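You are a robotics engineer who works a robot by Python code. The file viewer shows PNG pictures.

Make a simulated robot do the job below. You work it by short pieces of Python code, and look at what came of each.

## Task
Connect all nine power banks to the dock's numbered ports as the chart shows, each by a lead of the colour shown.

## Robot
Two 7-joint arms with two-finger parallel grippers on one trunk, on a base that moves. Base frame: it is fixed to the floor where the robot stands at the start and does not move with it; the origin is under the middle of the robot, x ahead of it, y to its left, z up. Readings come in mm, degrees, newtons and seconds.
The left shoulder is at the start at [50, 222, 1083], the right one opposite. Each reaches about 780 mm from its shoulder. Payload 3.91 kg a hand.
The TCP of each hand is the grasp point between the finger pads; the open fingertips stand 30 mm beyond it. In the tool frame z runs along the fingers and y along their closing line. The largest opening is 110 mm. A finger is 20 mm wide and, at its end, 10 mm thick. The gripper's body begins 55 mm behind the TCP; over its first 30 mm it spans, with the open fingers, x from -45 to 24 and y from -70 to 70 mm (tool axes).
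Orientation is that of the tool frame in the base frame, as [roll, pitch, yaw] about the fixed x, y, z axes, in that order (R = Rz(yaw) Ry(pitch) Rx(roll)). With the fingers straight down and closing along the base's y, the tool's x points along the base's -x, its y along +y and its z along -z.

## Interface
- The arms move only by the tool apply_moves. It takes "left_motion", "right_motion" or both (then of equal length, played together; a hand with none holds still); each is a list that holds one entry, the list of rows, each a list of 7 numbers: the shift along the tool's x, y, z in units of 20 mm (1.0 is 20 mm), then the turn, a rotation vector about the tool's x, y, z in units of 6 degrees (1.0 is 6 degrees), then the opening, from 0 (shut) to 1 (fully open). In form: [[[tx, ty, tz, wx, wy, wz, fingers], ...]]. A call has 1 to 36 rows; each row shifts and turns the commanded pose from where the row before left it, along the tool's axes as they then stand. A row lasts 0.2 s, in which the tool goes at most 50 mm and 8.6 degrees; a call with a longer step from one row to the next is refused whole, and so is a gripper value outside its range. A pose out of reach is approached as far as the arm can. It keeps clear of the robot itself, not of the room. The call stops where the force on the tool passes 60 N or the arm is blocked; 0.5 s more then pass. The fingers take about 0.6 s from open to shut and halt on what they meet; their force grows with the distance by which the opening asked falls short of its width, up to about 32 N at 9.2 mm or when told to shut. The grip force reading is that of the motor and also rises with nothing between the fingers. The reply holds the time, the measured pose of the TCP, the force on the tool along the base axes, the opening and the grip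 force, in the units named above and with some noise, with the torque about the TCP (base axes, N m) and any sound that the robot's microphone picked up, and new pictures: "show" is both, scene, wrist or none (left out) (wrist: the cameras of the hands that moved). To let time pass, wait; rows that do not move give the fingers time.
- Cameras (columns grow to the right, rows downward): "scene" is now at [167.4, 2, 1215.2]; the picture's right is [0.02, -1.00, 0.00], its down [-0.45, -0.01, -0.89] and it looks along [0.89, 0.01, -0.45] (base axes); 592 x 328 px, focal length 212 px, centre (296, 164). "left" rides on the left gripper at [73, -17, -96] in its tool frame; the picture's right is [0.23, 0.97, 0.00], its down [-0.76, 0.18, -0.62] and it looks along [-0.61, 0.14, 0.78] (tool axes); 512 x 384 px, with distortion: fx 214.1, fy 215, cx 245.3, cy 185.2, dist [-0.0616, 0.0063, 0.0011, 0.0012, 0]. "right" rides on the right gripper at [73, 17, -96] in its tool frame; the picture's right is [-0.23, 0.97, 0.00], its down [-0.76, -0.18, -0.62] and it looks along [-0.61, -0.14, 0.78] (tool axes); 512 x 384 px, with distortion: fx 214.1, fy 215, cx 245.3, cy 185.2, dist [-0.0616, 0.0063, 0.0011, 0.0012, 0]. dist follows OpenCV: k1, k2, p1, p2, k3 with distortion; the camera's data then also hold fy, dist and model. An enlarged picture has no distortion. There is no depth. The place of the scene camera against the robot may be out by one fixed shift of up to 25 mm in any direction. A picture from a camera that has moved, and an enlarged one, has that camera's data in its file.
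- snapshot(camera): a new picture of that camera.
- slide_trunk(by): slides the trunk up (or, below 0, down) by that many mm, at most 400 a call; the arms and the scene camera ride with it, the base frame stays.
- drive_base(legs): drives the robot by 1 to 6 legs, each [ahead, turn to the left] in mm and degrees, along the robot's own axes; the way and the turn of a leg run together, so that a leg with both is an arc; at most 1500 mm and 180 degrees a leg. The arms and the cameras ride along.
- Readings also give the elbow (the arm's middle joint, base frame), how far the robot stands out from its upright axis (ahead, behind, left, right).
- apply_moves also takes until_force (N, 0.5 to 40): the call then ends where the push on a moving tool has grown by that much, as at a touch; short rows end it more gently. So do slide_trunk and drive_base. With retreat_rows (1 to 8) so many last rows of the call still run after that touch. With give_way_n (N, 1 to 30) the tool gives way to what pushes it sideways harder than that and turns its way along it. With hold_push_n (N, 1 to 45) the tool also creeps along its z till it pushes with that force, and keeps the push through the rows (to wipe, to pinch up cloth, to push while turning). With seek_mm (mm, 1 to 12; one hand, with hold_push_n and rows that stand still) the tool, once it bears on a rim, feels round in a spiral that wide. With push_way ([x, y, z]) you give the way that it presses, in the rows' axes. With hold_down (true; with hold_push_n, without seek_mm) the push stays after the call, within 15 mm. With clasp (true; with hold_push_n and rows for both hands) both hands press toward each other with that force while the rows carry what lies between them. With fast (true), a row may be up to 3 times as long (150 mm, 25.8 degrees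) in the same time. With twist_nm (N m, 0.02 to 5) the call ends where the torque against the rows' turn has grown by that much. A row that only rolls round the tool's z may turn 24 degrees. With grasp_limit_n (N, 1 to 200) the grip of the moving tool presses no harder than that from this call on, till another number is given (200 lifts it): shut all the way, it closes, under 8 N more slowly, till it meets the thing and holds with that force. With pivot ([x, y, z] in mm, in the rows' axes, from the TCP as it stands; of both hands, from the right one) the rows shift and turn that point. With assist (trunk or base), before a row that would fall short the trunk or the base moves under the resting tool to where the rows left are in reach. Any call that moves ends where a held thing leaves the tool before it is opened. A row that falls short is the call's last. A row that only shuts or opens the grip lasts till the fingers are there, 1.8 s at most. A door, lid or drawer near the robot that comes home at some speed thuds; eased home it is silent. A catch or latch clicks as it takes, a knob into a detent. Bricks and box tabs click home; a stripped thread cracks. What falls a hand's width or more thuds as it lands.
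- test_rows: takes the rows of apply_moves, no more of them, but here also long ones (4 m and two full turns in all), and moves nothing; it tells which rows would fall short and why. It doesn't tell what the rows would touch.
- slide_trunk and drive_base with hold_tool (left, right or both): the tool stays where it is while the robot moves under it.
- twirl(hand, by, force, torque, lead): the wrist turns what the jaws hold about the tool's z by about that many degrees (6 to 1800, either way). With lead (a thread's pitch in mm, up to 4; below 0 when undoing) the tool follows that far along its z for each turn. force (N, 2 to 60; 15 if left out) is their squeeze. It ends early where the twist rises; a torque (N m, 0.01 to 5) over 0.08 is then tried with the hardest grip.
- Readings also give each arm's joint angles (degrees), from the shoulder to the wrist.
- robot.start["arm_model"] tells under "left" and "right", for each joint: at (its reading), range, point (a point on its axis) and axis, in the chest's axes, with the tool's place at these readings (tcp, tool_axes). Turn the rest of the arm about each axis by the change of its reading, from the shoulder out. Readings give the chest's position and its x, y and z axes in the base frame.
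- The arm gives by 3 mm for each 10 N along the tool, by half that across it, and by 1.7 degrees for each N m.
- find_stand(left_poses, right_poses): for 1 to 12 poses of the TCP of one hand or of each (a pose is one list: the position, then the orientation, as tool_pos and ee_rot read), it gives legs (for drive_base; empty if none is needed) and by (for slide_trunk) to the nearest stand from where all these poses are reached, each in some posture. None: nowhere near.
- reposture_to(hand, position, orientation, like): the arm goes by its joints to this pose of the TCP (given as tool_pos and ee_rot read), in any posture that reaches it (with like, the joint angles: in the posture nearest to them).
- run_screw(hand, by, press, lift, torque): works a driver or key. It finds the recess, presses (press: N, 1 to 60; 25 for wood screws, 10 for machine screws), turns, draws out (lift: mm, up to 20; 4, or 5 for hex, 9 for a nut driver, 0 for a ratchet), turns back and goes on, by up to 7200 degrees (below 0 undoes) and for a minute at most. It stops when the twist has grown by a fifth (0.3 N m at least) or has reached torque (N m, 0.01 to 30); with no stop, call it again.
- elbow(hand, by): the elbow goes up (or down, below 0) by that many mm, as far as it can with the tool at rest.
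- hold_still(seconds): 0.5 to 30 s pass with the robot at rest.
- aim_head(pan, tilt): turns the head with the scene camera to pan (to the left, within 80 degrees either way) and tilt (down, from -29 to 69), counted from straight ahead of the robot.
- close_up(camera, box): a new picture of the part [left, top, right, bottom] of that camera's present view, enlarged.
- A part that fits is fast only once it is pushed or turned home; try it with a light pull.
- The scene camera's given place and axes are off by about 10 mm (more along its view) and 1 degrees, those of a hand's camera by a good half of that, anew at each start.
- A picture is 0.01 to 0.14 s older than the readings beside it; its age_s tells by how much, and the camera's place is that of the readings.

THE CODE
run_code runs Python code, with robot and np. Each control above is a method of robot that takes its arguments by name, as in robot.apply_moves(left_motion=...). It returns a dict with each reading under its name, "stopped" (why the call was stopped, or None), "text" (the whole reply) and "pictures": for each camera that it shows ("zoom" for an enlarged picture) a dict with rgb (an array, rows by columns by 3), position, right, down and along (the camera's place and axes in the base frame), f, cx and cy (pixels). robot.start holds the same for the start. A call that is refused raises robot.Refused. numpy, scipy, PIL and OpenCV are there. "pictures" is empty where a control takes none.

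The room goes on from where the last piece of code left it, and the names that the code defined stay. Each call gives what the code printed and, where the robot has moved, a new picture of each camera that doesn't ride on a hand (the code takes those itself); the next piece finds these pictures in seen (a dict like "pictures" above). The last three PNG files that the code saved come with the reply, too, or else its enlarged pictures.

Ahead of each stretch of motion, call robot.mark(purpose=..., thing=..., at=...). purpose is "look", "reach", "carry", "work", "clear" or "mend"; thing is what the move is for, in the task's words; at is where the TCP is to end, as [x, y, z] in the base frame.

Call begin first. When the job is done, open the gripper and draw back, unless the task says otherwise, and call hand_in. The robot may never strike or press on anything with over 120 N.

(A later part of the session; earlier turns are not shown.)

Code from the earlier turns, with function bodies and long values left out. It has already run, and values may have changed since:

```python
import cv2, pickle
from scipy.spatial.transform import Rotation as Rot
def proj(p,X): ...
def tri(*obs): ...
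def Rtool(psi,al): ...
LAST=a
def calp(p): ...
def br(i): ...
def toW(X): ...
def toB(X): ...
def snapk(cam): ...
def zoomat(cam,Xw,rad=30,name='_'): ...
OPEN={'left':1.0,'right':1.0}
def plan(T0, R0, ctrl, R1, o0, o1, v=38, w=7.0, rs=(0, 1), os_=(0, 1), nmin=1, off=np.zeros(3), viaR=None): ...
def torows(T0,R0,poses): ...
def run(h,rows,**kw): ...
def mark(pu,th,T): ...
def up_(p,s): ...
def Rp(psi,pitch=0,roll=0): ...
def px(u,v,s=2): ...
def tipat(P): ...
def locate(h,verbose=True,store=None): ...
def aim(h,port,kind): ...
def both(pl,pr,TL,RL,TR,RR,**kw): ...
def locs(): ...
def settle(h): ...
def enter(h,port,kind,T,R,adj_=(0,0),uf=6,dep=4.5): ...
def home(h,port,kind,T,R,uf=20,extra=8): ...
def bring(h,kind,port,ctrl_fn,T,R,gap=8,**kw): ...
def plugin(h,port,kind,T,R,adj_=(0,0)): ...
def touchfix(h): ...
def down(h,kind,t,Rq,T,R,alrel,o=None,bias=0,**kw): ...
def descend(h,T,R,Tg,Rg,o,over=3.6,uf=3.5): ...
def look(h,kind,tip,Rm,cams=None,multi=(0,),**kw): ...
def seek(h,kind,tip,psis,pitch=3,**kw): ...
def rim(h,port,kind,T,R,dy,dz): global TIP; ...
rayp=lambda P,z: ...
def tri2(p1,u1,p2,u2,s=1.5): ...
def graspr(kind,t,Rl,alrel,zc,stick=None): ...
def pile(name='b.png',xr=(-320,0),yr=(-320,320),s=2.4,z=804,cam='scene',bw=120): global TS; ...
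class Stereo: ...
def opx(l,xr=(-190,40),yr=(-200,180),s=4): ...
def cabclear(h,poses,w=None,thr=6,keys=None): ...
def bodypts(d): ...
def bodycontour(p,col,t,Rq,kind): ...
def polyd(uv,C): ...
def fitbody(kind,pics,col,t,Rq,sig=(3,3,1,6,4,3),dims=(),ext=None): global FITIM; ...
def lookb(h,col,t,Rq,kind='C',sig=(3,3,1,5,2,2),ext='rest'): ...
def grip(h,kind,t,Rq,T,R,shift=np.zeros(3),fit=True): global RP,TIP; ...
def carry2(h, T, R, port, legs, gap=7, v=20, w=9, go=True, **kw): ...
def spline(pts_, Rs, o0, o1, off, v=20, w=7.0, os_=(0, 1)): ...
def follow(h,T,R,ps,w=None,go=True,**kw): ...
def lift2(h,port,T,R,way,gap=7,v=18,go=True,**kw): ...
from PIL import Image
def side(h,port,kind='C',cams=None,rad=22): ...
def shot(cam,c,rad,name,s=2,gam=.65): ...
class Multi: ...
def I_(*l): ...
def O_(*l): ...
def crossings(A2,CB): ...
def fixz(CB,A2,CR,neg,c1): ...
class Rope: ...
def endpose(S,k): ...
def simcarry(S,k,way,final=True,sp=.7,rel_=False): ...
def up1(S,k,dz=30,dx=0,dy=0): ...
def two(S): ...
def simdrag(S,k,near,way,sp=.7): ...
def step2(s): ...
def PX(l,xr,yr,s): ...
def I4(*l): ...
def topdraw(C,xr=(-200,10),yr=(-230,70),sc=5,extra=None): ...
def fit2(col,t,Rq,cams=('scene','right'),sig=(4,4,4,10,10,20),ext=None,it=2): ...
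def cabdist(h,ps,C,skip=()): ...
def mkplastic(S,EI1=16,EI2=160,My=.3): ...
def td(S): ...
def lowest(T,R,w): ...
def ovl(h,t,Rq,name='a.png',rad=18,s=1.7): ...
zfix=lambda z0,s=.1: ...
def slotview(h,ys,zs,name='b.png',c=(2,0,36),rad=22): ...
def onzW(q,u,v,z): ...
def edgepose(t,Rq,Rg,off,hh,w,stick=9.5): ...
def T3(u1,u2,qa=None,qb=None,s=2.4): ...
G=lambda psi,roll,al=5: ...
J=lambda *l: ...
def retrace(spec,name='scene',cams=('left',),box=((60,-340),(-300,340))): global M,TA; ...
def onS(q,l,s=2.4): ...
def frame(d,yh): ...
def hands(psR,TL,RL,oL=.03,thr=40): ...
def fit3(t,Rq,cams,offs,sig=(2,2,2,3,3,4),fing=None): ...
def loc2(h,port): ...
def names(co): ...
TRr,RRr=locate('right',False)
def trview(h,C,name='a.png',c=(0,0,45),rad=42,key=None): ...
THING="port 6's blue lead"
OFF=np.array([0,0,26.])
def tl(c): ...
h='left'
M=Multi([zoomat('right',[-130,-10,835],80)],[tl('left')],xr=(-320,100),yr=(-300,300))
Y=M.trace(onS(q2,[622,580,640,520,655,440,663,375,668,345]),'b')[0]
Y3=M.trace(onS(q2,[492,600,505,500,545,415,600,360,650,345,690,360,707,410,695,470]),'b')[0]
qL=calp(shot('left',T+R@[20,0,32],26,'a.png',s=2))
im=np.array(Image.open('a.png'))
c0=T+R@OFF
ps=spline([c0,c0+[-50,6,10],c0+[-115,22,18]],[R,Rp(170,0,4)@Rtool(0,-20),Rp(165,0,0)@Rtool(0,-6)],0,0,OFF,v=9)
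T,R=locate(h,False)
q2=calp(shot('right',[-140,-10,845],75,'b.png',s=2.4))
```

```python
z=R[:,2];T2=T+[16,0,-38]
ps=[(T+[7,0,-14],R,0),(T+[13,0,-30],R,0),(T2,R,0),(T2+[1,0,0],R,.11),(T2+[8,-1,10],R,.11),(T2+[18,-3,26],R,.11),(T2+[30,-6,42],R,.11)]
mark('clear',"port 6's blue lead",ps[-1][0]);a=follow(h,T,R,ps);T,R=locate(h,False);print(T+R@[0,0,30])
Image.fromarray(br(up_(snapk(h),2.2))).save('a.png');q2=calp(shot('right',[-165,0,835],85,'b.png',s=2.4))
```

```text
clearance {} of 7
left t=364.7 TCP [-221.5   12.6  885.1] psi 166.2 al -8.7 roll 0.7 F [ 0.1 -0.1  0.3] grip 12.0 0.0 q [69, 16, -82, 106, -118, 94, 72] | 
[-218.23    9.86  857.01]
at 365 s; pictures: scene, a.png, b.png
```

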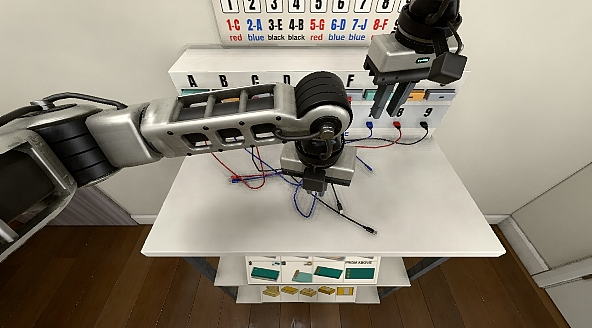

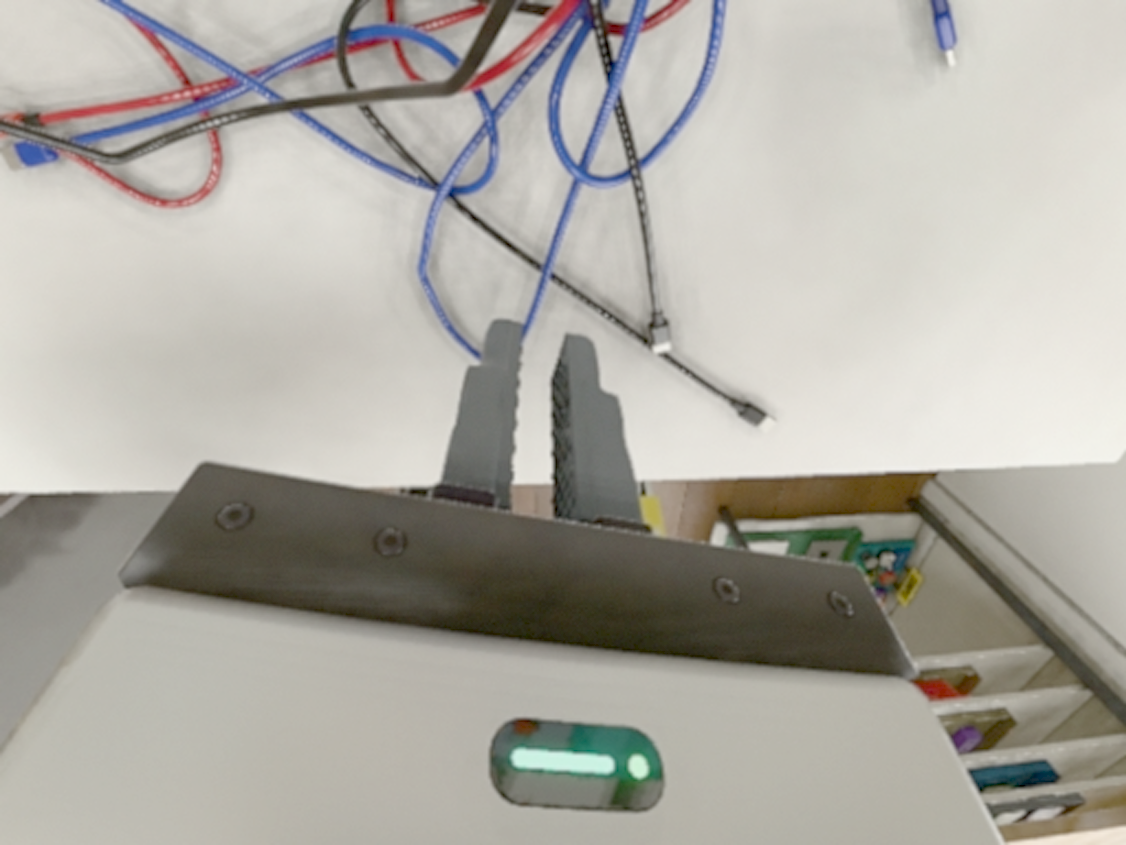

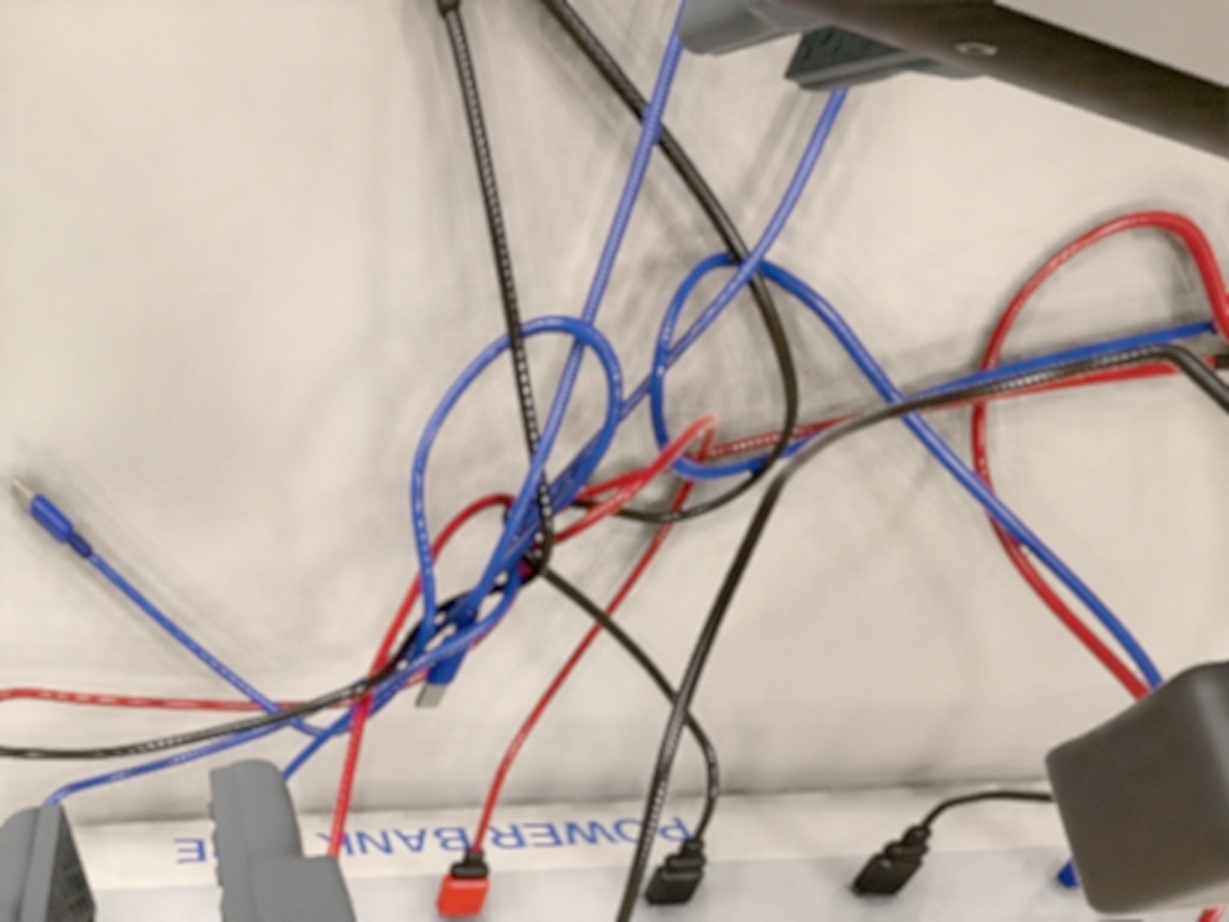

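```python
M=Multi([zoomat('right',[-165,0,835],85)],[tl('left')],xr=(-340,100),yr=(-300,300))
TR={'B2':([500,555,530,480,560,395,590,310,620,215,650,125,680,20],'b'),
'B3':([430,620,420,520,425,450,460,385,510,338,555,323,595,340,615,385,608,440,570,490],'b'),
'K2':([547,540,540,470,522,370,497,240,470,90,452,10],'k'),
'B1':([835,100,800,190,750,265,690,335,630,400],'b')}
C5={k:M.trace(onS(q2,P_),c)[0] for k,(P_,c) in TR.items()}
for k in C5: print(k,[tuple(int(round(x)) for x in p) for p in C5[k][::4]])
trview('left',C5,key='B2',c=(40,0,45),rad=55)
Y=C5['B2'];i=np.abs(Y[:,0]+180).argmin();d=Y[min(i+4,len(Y)-1)]-Y[i-4];print(Y[i],np.degrees(np.arctan2(d[1],d[0])),np.degrees(np.arcsin(d[2]/np.linalg.norm(d))))
```

```text
B2 [(-123, -16, 861), (-132, -13, 859), (-141, -10, 856), (-151, -8, 853), (-160, -5, 849), (-169, -2, 845), (-179, 0, 840), (-189, 3, 835), (-200, 6, 831), (-211, 9, 826)]
B3 [(-105, -28, 856), (-114, -30, 856), (-124, -33, 856), (-133, -36, 854), (-142, -36, 850), (-151, -32, 846), (-160, -26, 845), (-166, -18, 845), (-168, -8, 848), (-164, 0, 851), (-157, 5, 854), (-147, 6, 856), (-138, 2, 856)]
K2 [(-126, -4, 860), (-134, -6, 857), (-143, -9, 855), (-152, -14, 854), (-161, -17, 851), (-170, -21, 848), (-179, -24, 844), (-188, -27, 840), (-197, -30, 834), (-207, -34, 830), (-217, -39, 827)]
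B1 [(-200, 51, 818), (-189, 49, 823), (-178, 44, 825), (-168, 38, 826), (-159, 30, 828), (-150, 22, 830)]
[-179.18    0.49  839.9 ] 164.5931708726221 -24.689947090518764
at 365 s; pictures: a.png
```

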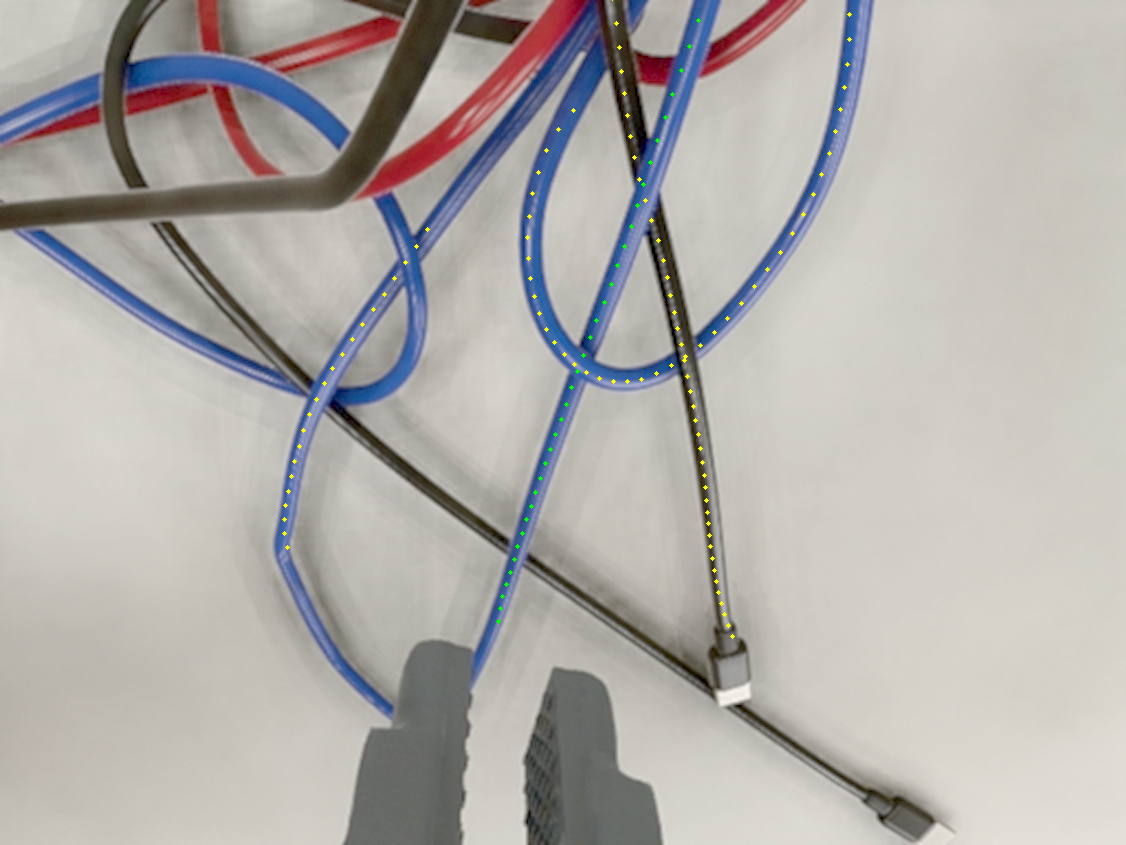

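```python
c=np.array([-184,1.8,837.6]);Rg=Rp(165,0,3)@Rtool(0,-22);Tg=c-Rg@[0,0,23];Tpre=Tg-Rg[:,2]*17
ps=plan(T,R,[(T+Tpre)/2+[0,0,8],Tpre],Rg,OPEN[h],.11,v=16,rs=(0,.9))+[(Tg-Rg[:,2]*d_,Rg,.11) for d_ in(10,4,0)]+[(Tg,Rg,0)]
cabdist(h,ps[:-1],C5);mark('reach',THING,Tg);a=follow(h,T,R,ps);T,R=locate(h,False)
shot('left',T+R@[20,0,32],40,'a.png',s=2);
```

```text
cables {('fing', 'B2'): (5.8, 4), ('fing', 'K2'): (8.4, 4)}
clearance {} of 7
left t=366.7 TCP [-191.9    6.6  854.5] psi 164.9 al -22.0 roll 2.9 F [ 0.4  0.  -0.3] grip 2.2 32.2 q [65, 19, -87, 107, -134, 82, 73] |
at 367 s; pictures: scene, a.png
```

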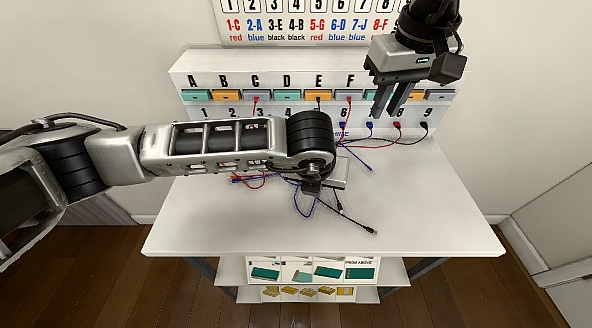

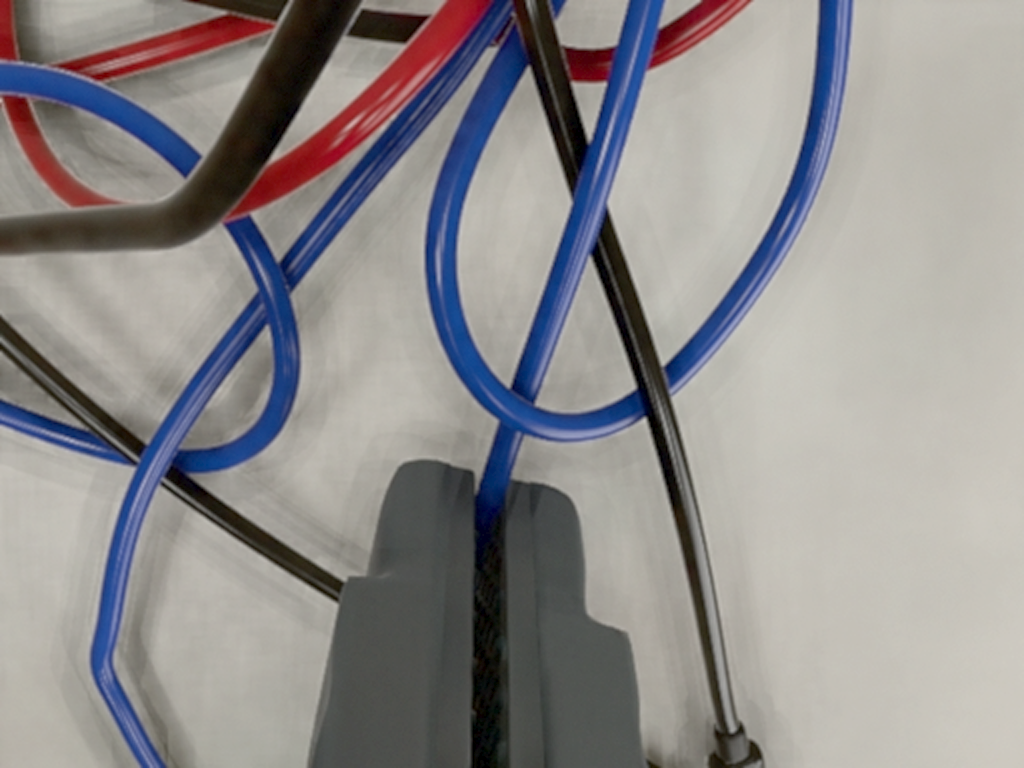

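```python
OFF=np.array([0,0,24.]);c0=T+R@OFF
ps=spline([c0,[-240,22,842],[-295,62,856]],[R,Rp(158,0,2)@Rtool(0,-16),Rp(145,0,0)@Rtool(0,-14)],0,0,OFF,v=10)
mark('work',"port 6's blue lead, drawn through the bundle",ps[-1][0])
a=follow(h,T,R,ps,3,until_force=4.5);T,R=locate(h,False);print(T+R@OFF)
Image.fromarray(br(up_(snapk(h),2.2))).save('a.png');q2=calp(shot('right',[-170,0,840],85,'b.png',s=2.4));locs();shot('scene',[-160,0,835],110,'c.png',s=2.4)
```

```text
clearance {} of 12
left t=372.1 TCP [-298.4   66.3  877.8] psi 145.2 al -14.0 roll 0.0 F [ 0.5  0.5 -0.9] grip 2.2 32.4 q [66, 31, -88, 131, -125, 88, 63] | 
[-296.38   62.67  855.08]
scene corr [ 0.04  0.14  0.01 -0.   -0.    0.01] 5
at 372 s; pictures: scene, a.png, b.png, c.png
```

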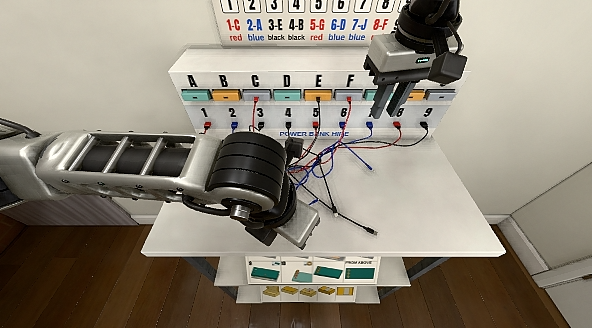

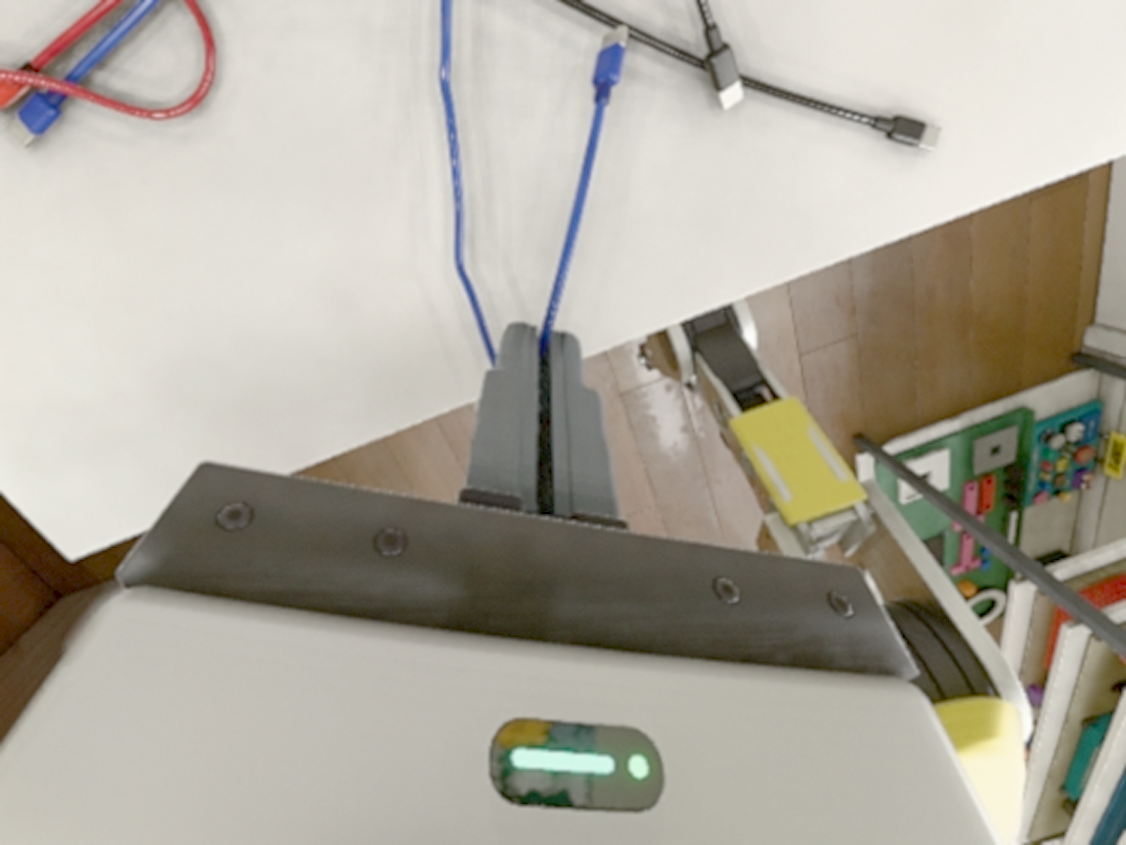

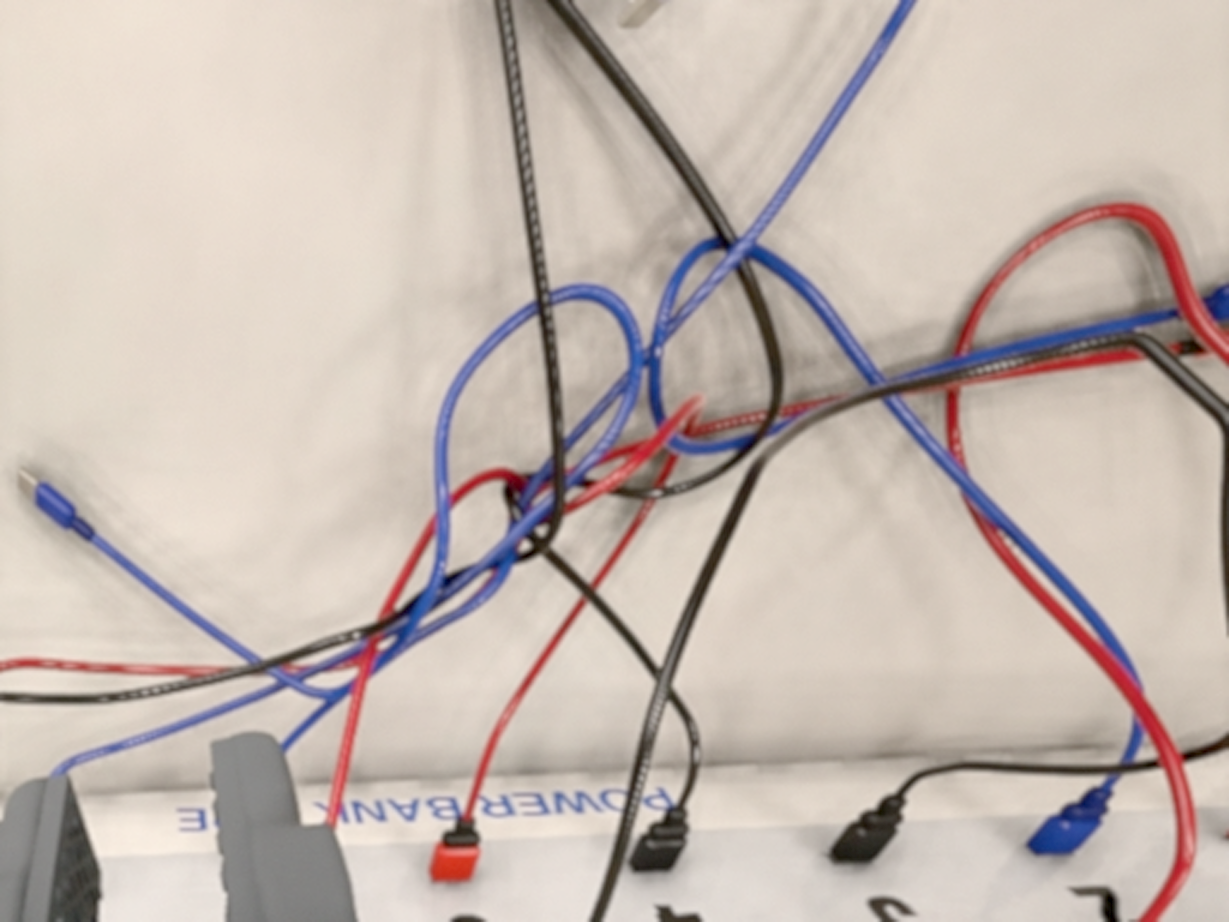

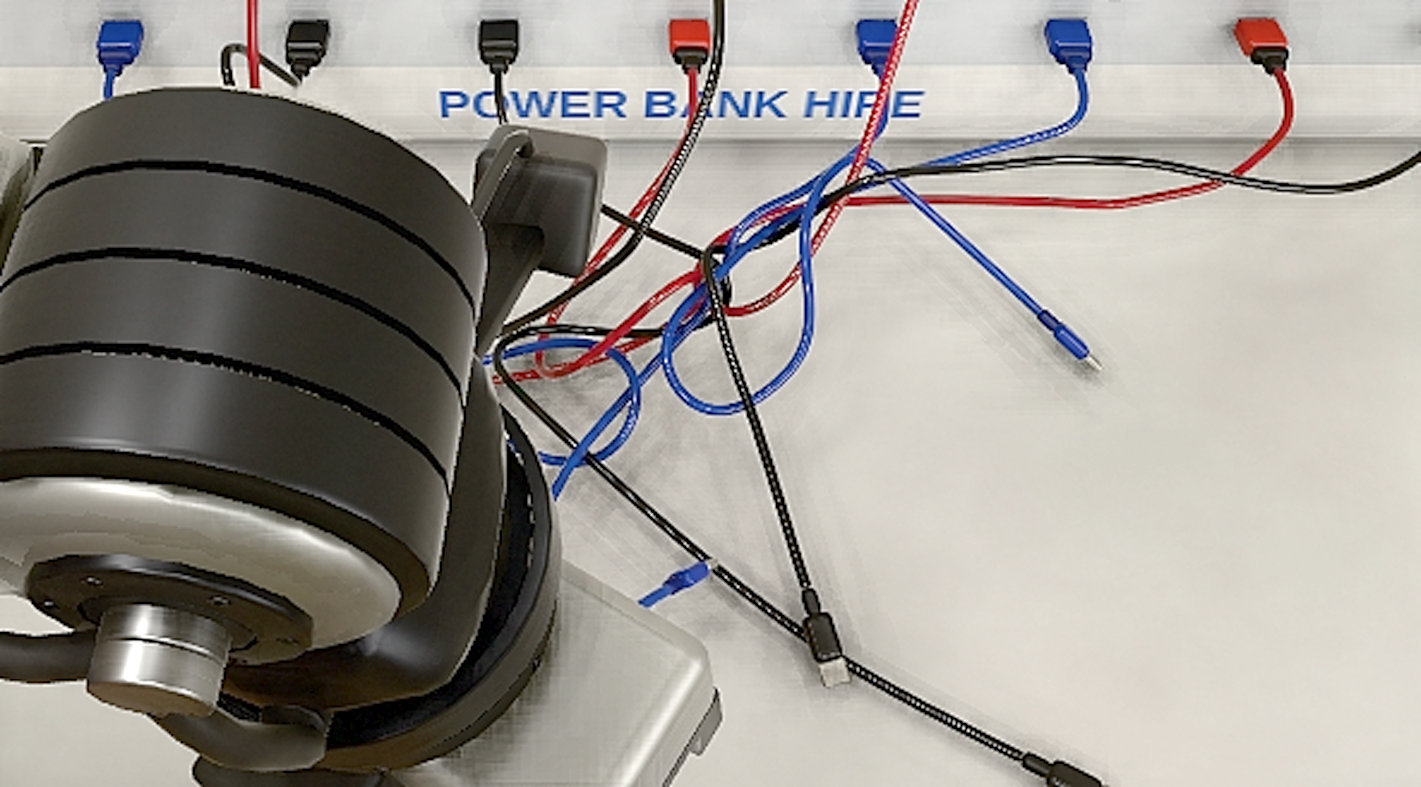

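```python
q1=calp(shot('scene',[-160,0,835],110,'c.png',s=2.4));qL=calp(snapk('left'))
Xt,e1=tri((q1,*px(716,565,2.4)),(qL,*px(618,27,2.2)));Xr,e2=tri((q1,*px(665,588,2.4)),(qL,*px(601,101,2.2)));Xt,Xr=toW(Xt),toW(Xr);d=(Xt-Xr)/np.linalg.norm(Xt-Xr);print(Xt,Xr,e1,e2,np.linalg.norm(Xt-Xr))
psi=np.degrees(np.arctan2(d[1],d[0]));pit=-np.degrees(np.arcsin(d[2]));print(psi,pit)
for ro in(-45,0,45): t,Rq=fit2('b',Xt,Rp(psi,pit,ro),cams=('scene','left'),sig=(2,2,2,6,6,30),it=2)
```

```text
[-214.56    1.66  819.76] [-234.1    18.35  839.42] [0.4, 0.4] [0.6, 0.6] 32.35423535362329
-40.500088406986166 37.406812294819076
body fit tip [-217.24    4.03  823.71] [-39.64  33.71 -61.03] {} rms 1.60
body fit tip [-217.25    3.94  823.88] [-39.98  33.13 -61.38] {} rms 1.66
body fit tip [-216.46    5.09  824.05] [-36.55  40.36  -5.71] {} rms 1.92
body fit tip [-216.47    5.12  824.25] [-36.42  39.96  -5.68] {} rms 1.96
body fit tip [-217.38    1.22  824.33] [-47.26  19.85  65.94] {} rms 1.92
body fit tip [-217.34    1.21  826.05] [-47.33  14.75  71.47] {} rms 1.96
at 372 s; pictures: c.png, a.png
```

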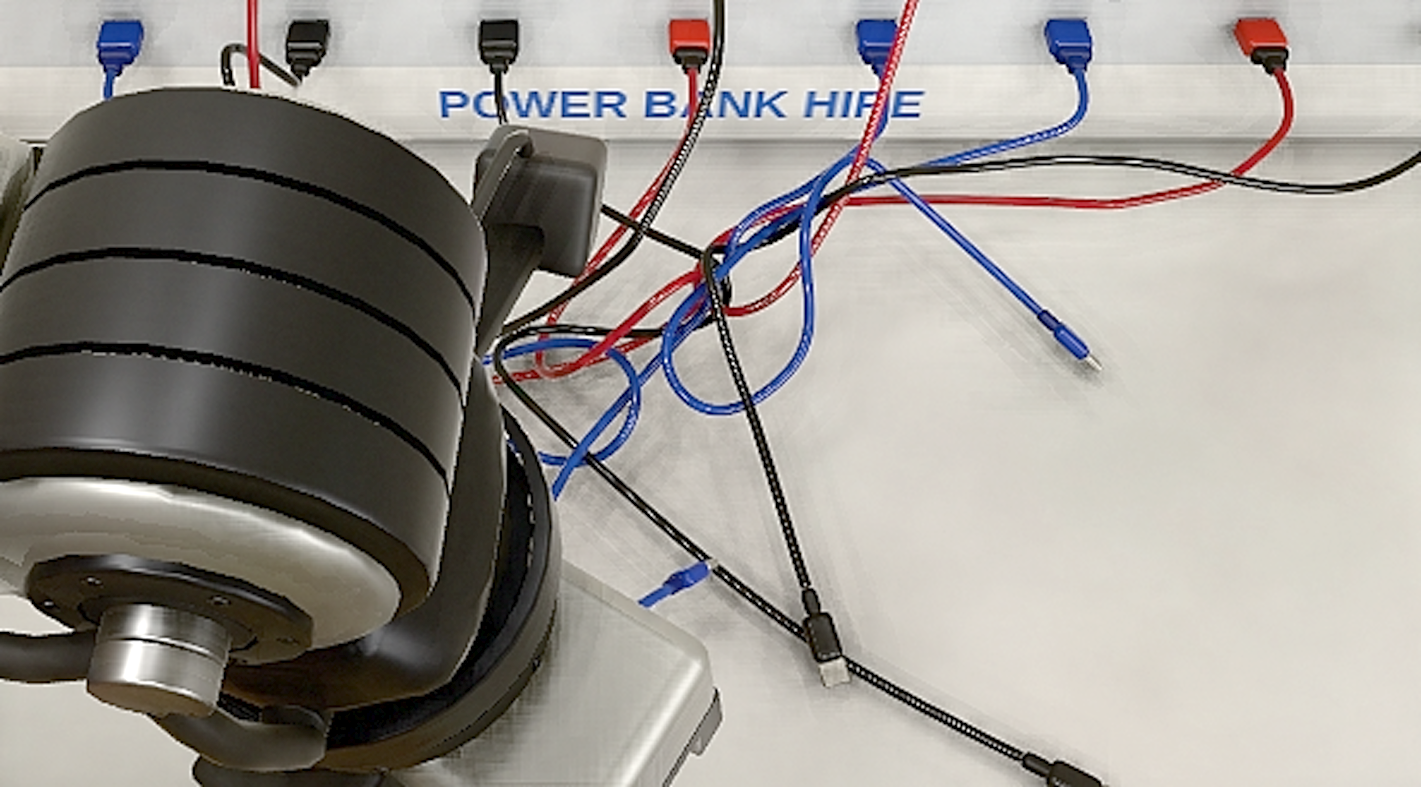

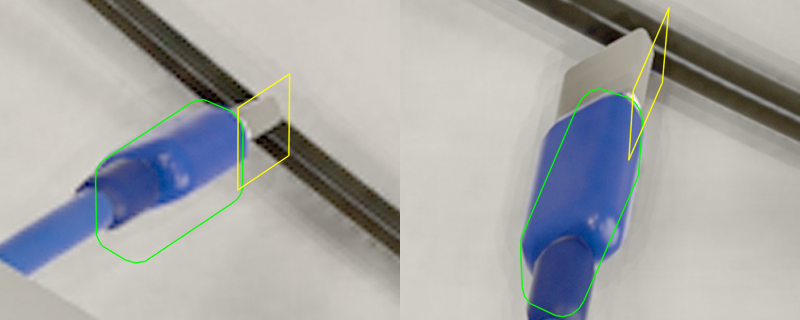

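```python
c0=T+R@OFF
ps=spline([c0,[-282,82,890],[-255,102,925]],[R,Rp(118,0,-14)@Rtool(0,-27),Rp(90,0,-32)@Rtool(0,-40)],0,0,OFF,v=16,w=6)
mark('carry',"port 6's blue lead, small plug to the right hand",ps[-1][0]);hands([(TRr,RRr,.18)],ps[-1][0],ps[-1][1],.03,thr=60)
a=follow(h,T,R,ps,3);locs();T,R=locate(h)
Image.fromarray(br(up_(snapk(h),2.2))).save('a.png');q1=calp(shot('scene',[-200,20,900],120,'b.png',s=2.4))
```

```text
hands {}
clearance {} of 12
left hand would fall short: row 7 (row 7: joint 4 at its end (1 is at the shoulder); short by 5.0 mm and 3.0 degrees; another posture of the arm reaches the last pose; with assist the robot looks for a place from which the rows are in reach)
scene corr [ 0.03  0.14  0.03 -0.   -0.    0.01] 5
locate left [] corr [0. 0. 0. 0. 0. 0.] res 0.0 TCP [-301.12   65.95  878.38]
at 372 s; pictures: scene, a.png, b.png
```

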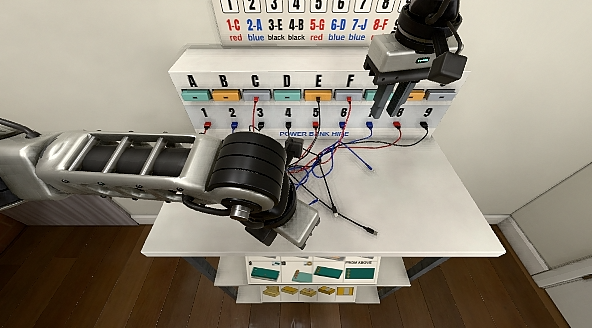

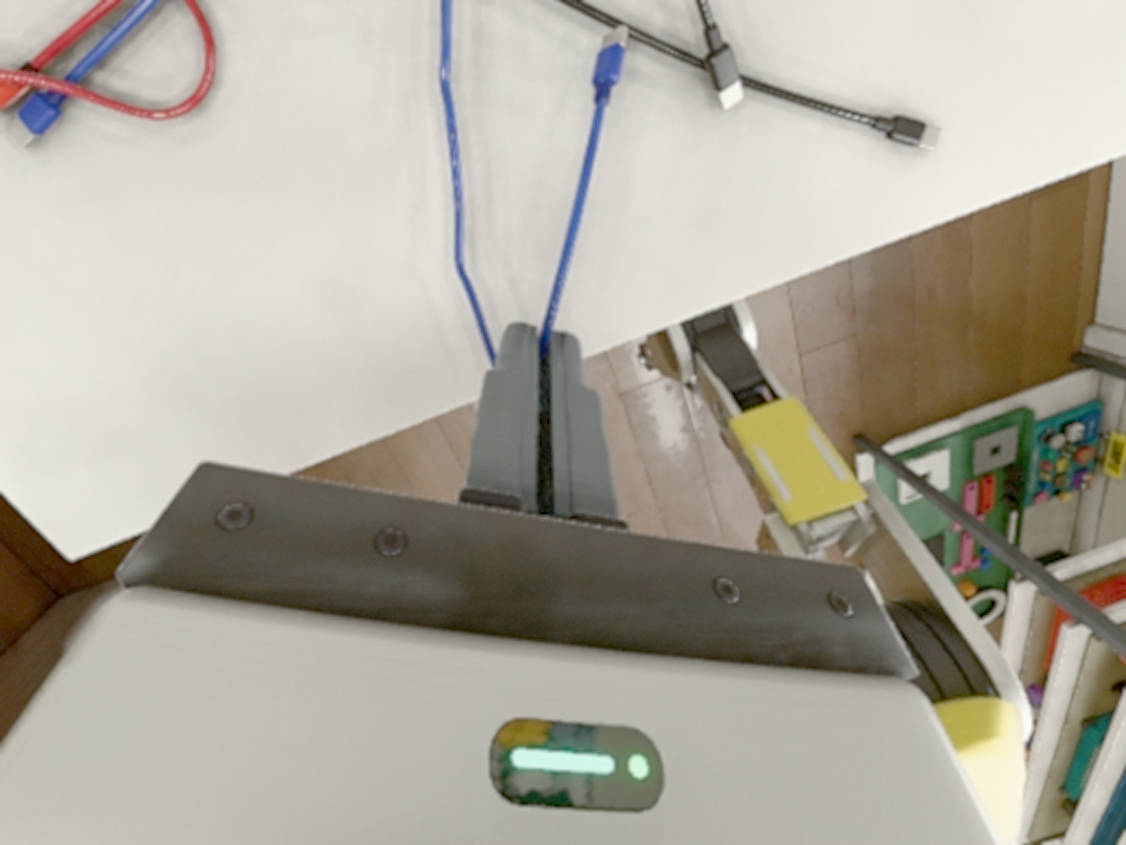

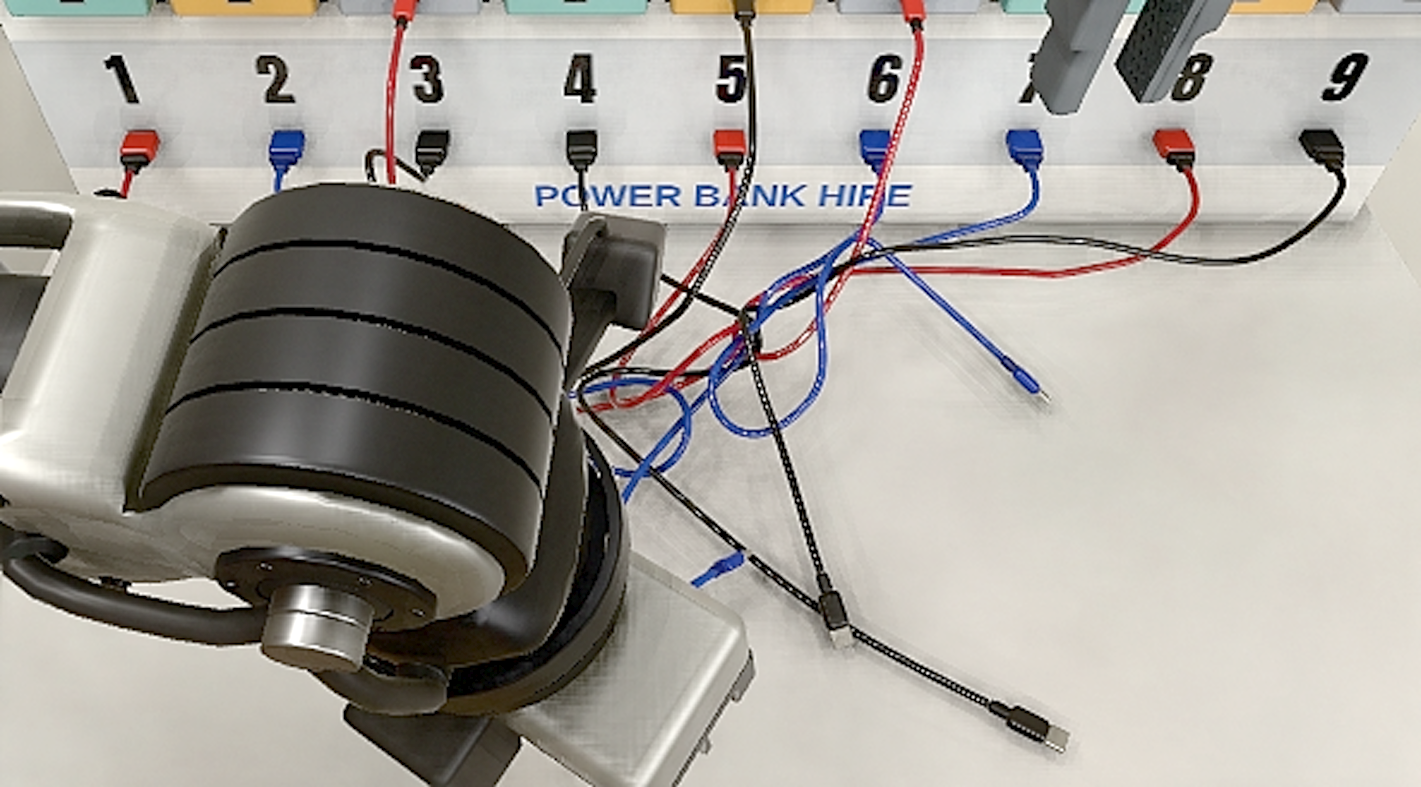

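```python
import inspect
locs();T,R=locate('left');TR,RR=locate('right')
shot('scene',(-200,0,830),150,'a.png',s=2)
Image.fromarray(br(up_(snapk('left'),2))).save('b.png');Image.fromarray(br(up_(snapk('right'),2))).save('c.png')
```

```text
scene corr [ 0.03  0.14  0.03 -0.   -0.    0.01] 5
locate left [] corr [0. 0. 0. 0. 0. 0.] res 0.0 TCP [-301.12   65.95  878.38]
locate right ['B', 'D', 'H', 'J'] corr [-0.76  0.22  0.6  -0.   -0.01  0.01] res 0.4 TCP [-137.08 -108.3  1011.03]
at 372 s; pictures: a.png, b.png, c.png
```

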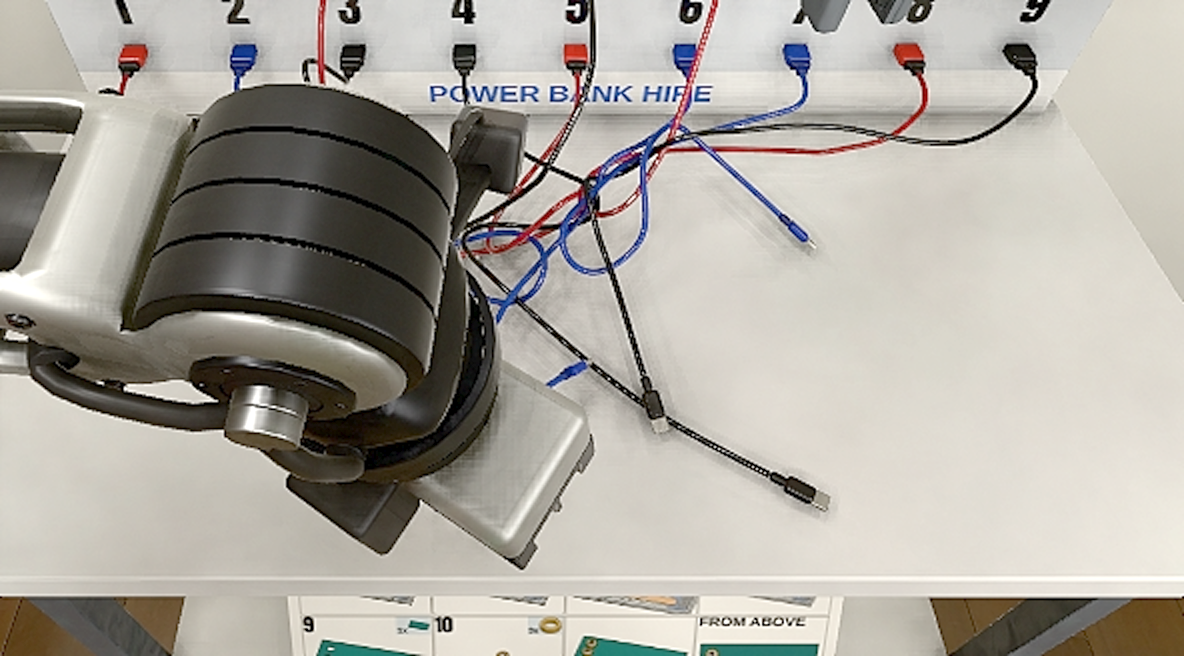

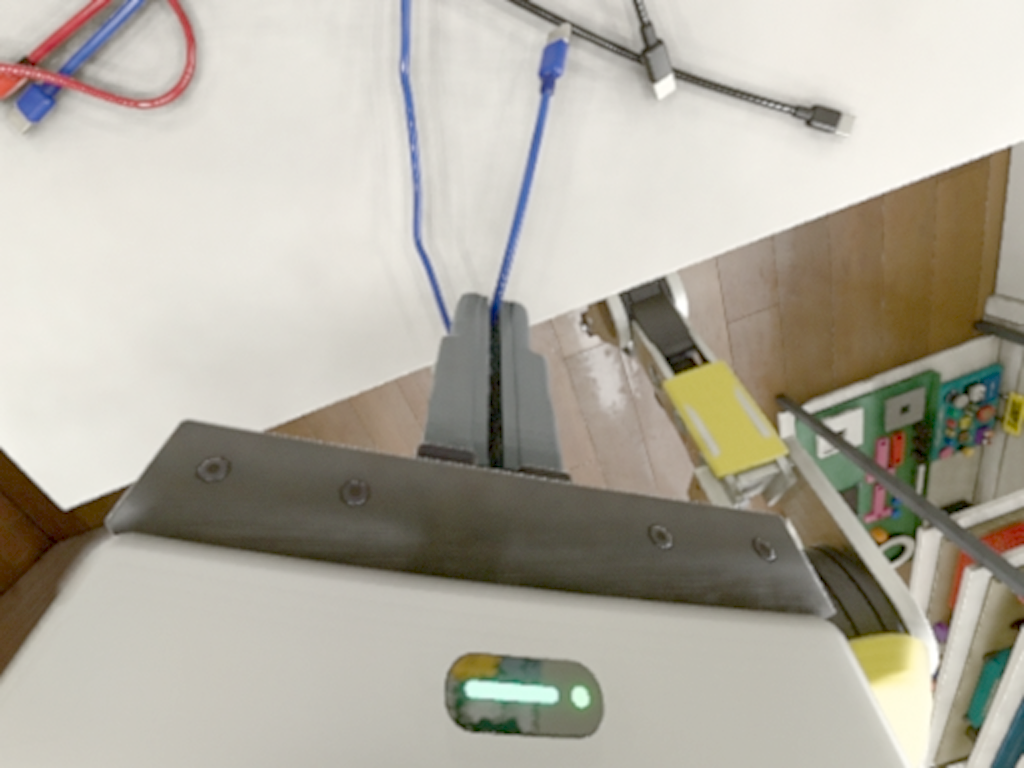

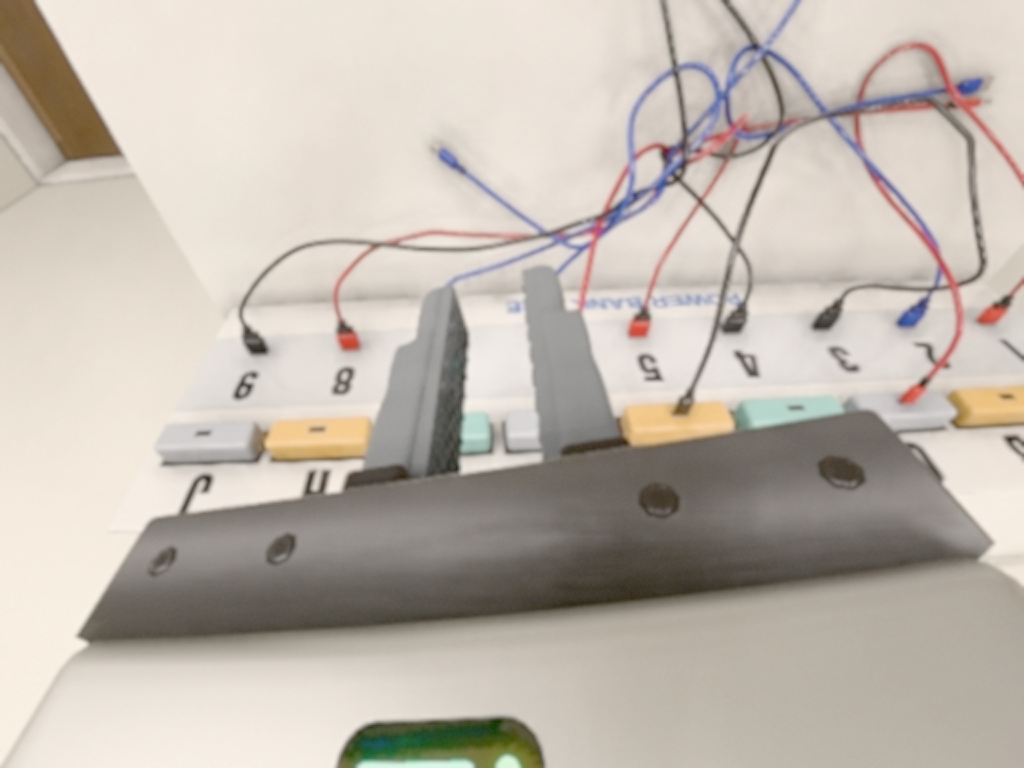

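```python
h='left';T,R=locate(h,False)
OFF=np.array([0,0,24.])
P0=T+R@OFF;print(P0)
for pe,Re,via,Rv in [((-240,100,935),Rp(78,0,-30)@Rtool(0,-44),(-255,82,895),Rp(115,0,-8)@Rtool(0,-24)),((-232,105,935),Rp(80,0,-32)@Rtool(0,-44),(-252,82,895),Rp(112,0,-10)@Rtool(0,-26)),((-240,105,935),Rp(72,0,-34)@Rtool(0,-44),(-258,85,895),Rp(108,0,-10)@Rtool(0,-26))]:
    ps=spline([P0,via,pe],[R,Rv,Re],0,0,OFF,v=20)
    a=robot.test_rows(left_motion=[torows(T,R,ps)])['text'];print(len(ps),a[:400])
print(toW(np.array(LAST['chest_position'])) if 'chest_position' in LAST else [k for k in LAST])
```

```text
[-296.38   62.67  855.08]
13 every row is in reach
13 every row is in reach
14 every row is in reach
['stopped', 'text', 'time', 'left_tool_pos', 'left_ee_rot', 'left_force', 'left_wrist_torque', 'left_grip_width', 'left_grip_force', 'left_joint angles', 'left_elbow', 'right_tool_pos', 'right_ee_rot', 'right_force', 'right_wrist_torque', 'right_grip_width', 'right_grip_force', 'right_joint angles', 'right_elbow', "left joints allow a turn about the tool's z of", 'trunk travel left (down, up)', 'robot x, y, heading', 'stands out', 'chest position', 'chest axes', 'head pan, tilt', 'pictures']
at 372 s; pictures: scene
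```

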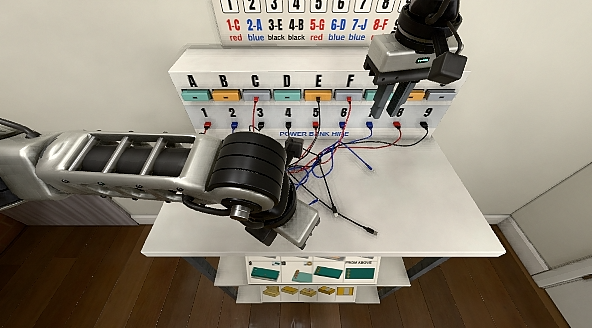

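```python
t0=np.array([-216,3,822.]);Rq0=Rp(-40,35,-55)
for pe,Re,via,Rv in [((-240,100,935),Rp(78,0,-30)@Rtool(0,-44),(-255,82,895),Rp(115,0,-8)@Rtool(0,-24)),((-235,105,935),Rp(80,0,-38)@Rtool(0,-44),(-252,82,895),Rp(112,0,-10)@Rtool(0,-26))]:
    ps=spline([P0,via,pe],[R,Rv,Re],0,0,OFF,v=20)
    Te=ps[-1][0];t1=Te+Re@R.T@(t0-T);Rq1=Re@R.T@Rq0;print(t1,Rot.from_matrix(Rq1).as_euler('ZYX',degrees=True))
    print([np.round(T_+R_@R.T@(t0-T)).tolist() for T_,R_,o in ps[::2]])
    Tg,Rg=graspr('C',t1,Rq1,22,-7.5,9.3);hands([(Tg,Rg,.2)],Te,Re,thr=60)
    pr=plan(TR,RR,[Tg-Rg[:,2]*80,Tg],Rg,.18,.2)
    print(robot.test_rows(left_motion=[torows(T,R,ps+[ps[-1]]*max(0,len(pr)-len(ps)))],right_motion=[torows(TR,RR,pr+[pr[-1]]*max(0,len(ps)-len(pr)))])['text'][:400])
    cabdist('left',ps,C5)
```

```text
[-274.73    1.92  952.09] [-103.25    6.47  -22.27]
[[-213.0, 0.0, 830.0], [-207.0, -6.0, 852.0], [-210.0, -12.0, 876.0], [-224.0, -15.0, 903.0], [-242.0, -12.0, 927.0], [-260.0, -5.0, 943.0], [-275.0, 2.0, 952.0]]
hands {('body', 'cam'): (35.3, 0), ('cam', 'body'): (4.0, 0), ('cam', 'cam'): (54.9, 0), ('cam', 'wrist'): (46.8, 0), ('cam', 'fing'): (44.0, 0), ('wrist', 'cam'): (40.2, 0), ('fing', 'fing'): (58.3, 0)}
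every row is in reach
cables {}
[-268.49    6.16  950.04] [-100.33    6.58  -14.22]
[[-213.0, -0.0, 829.0], [-207.0, -7.0, 849.0], [-208.0, -14.0, 871.0], [-218.0, -16.0, 895.0], [-232.0, -13.0, 918.0], [-248.0, -6.0, 936.0], [-263.0, 3.0, 947.0]]
hands {('body', 'cam'): (35.3, 0), ('cam', 'body'): (4.0, 0), ('cam', 'cam'): (54.9, 0), ('cam', 'wrist'): (46.8, 0), ('cam', 'fing'): (44.0, 0), ('wrist', 'cam'): (40.2, 0), ('fing', 'fing'): (58.3, 0)}
every row is in reach
cables {}
at 372 s; pictures: scene
```

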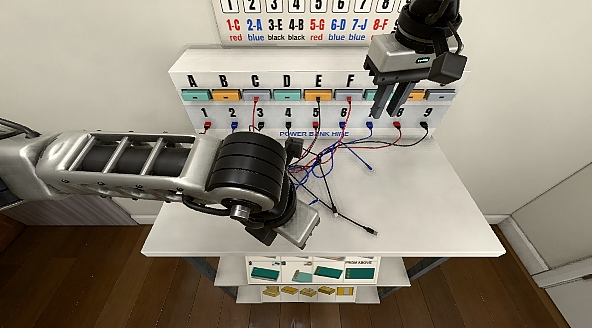

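```python
pe,Re,via,Rv=(-238,102,932),Rp(78,0,-34)@Rtool(0,-46),(-255,82,895),Rp(115,0,-8)@Rtool(0,-24)
ps=spline([P0,via,pe],[R,Rv,Re],0,0,OFF,v=20)
mark('carry',"port 6's blue lead, to the right hand",ps[-1][0])
Told,Rold=T,R
a=follow(h,T,R,ps,3)
locs();T,R=locate('left');TR,RR=locate('right')
t1=T+R@Rold.T@(t0-Told);Rq1=R@Rold.T@Rq0;print(t1)
shot('scene',(-200,20,870),140,'a.png',s=2)
Image.fromarray(br(up_(snapk('left'),2))).save('b.png');Image.fromarray(br(up_(snapk('right'),2))).save('c.png')
```

```text
clearance {} of 14
left t=375.6 TCP [-242.3  122.9  947.1] psi 78.1 al -46.4 roll -34.0 F [-0.5  0.1  0.3] grip 2.3 32.4 q [71, 68, -90, 129, -84, 28, -70] | 
scene corr [ 0.04  0.17  0.06 -0.   -0.   -0.  ] 5
locate left ['D', 'G'] corr [-0.08  0.52 -0.45  0.02 -0.02 -0.03] res 0.2 TCP [-242.09  122.41  948.01]
locate right ['B', 'D', 'H', 'J'] corr [-1.06  0.28  0.57 -0.    0.01  0.  ] res 0.5 TCP [-137.1  -108.4  1011.09]
[-274.5     7.09  954.04]
at 376 s; pictures: scene, a.png, b.png, c.png
```

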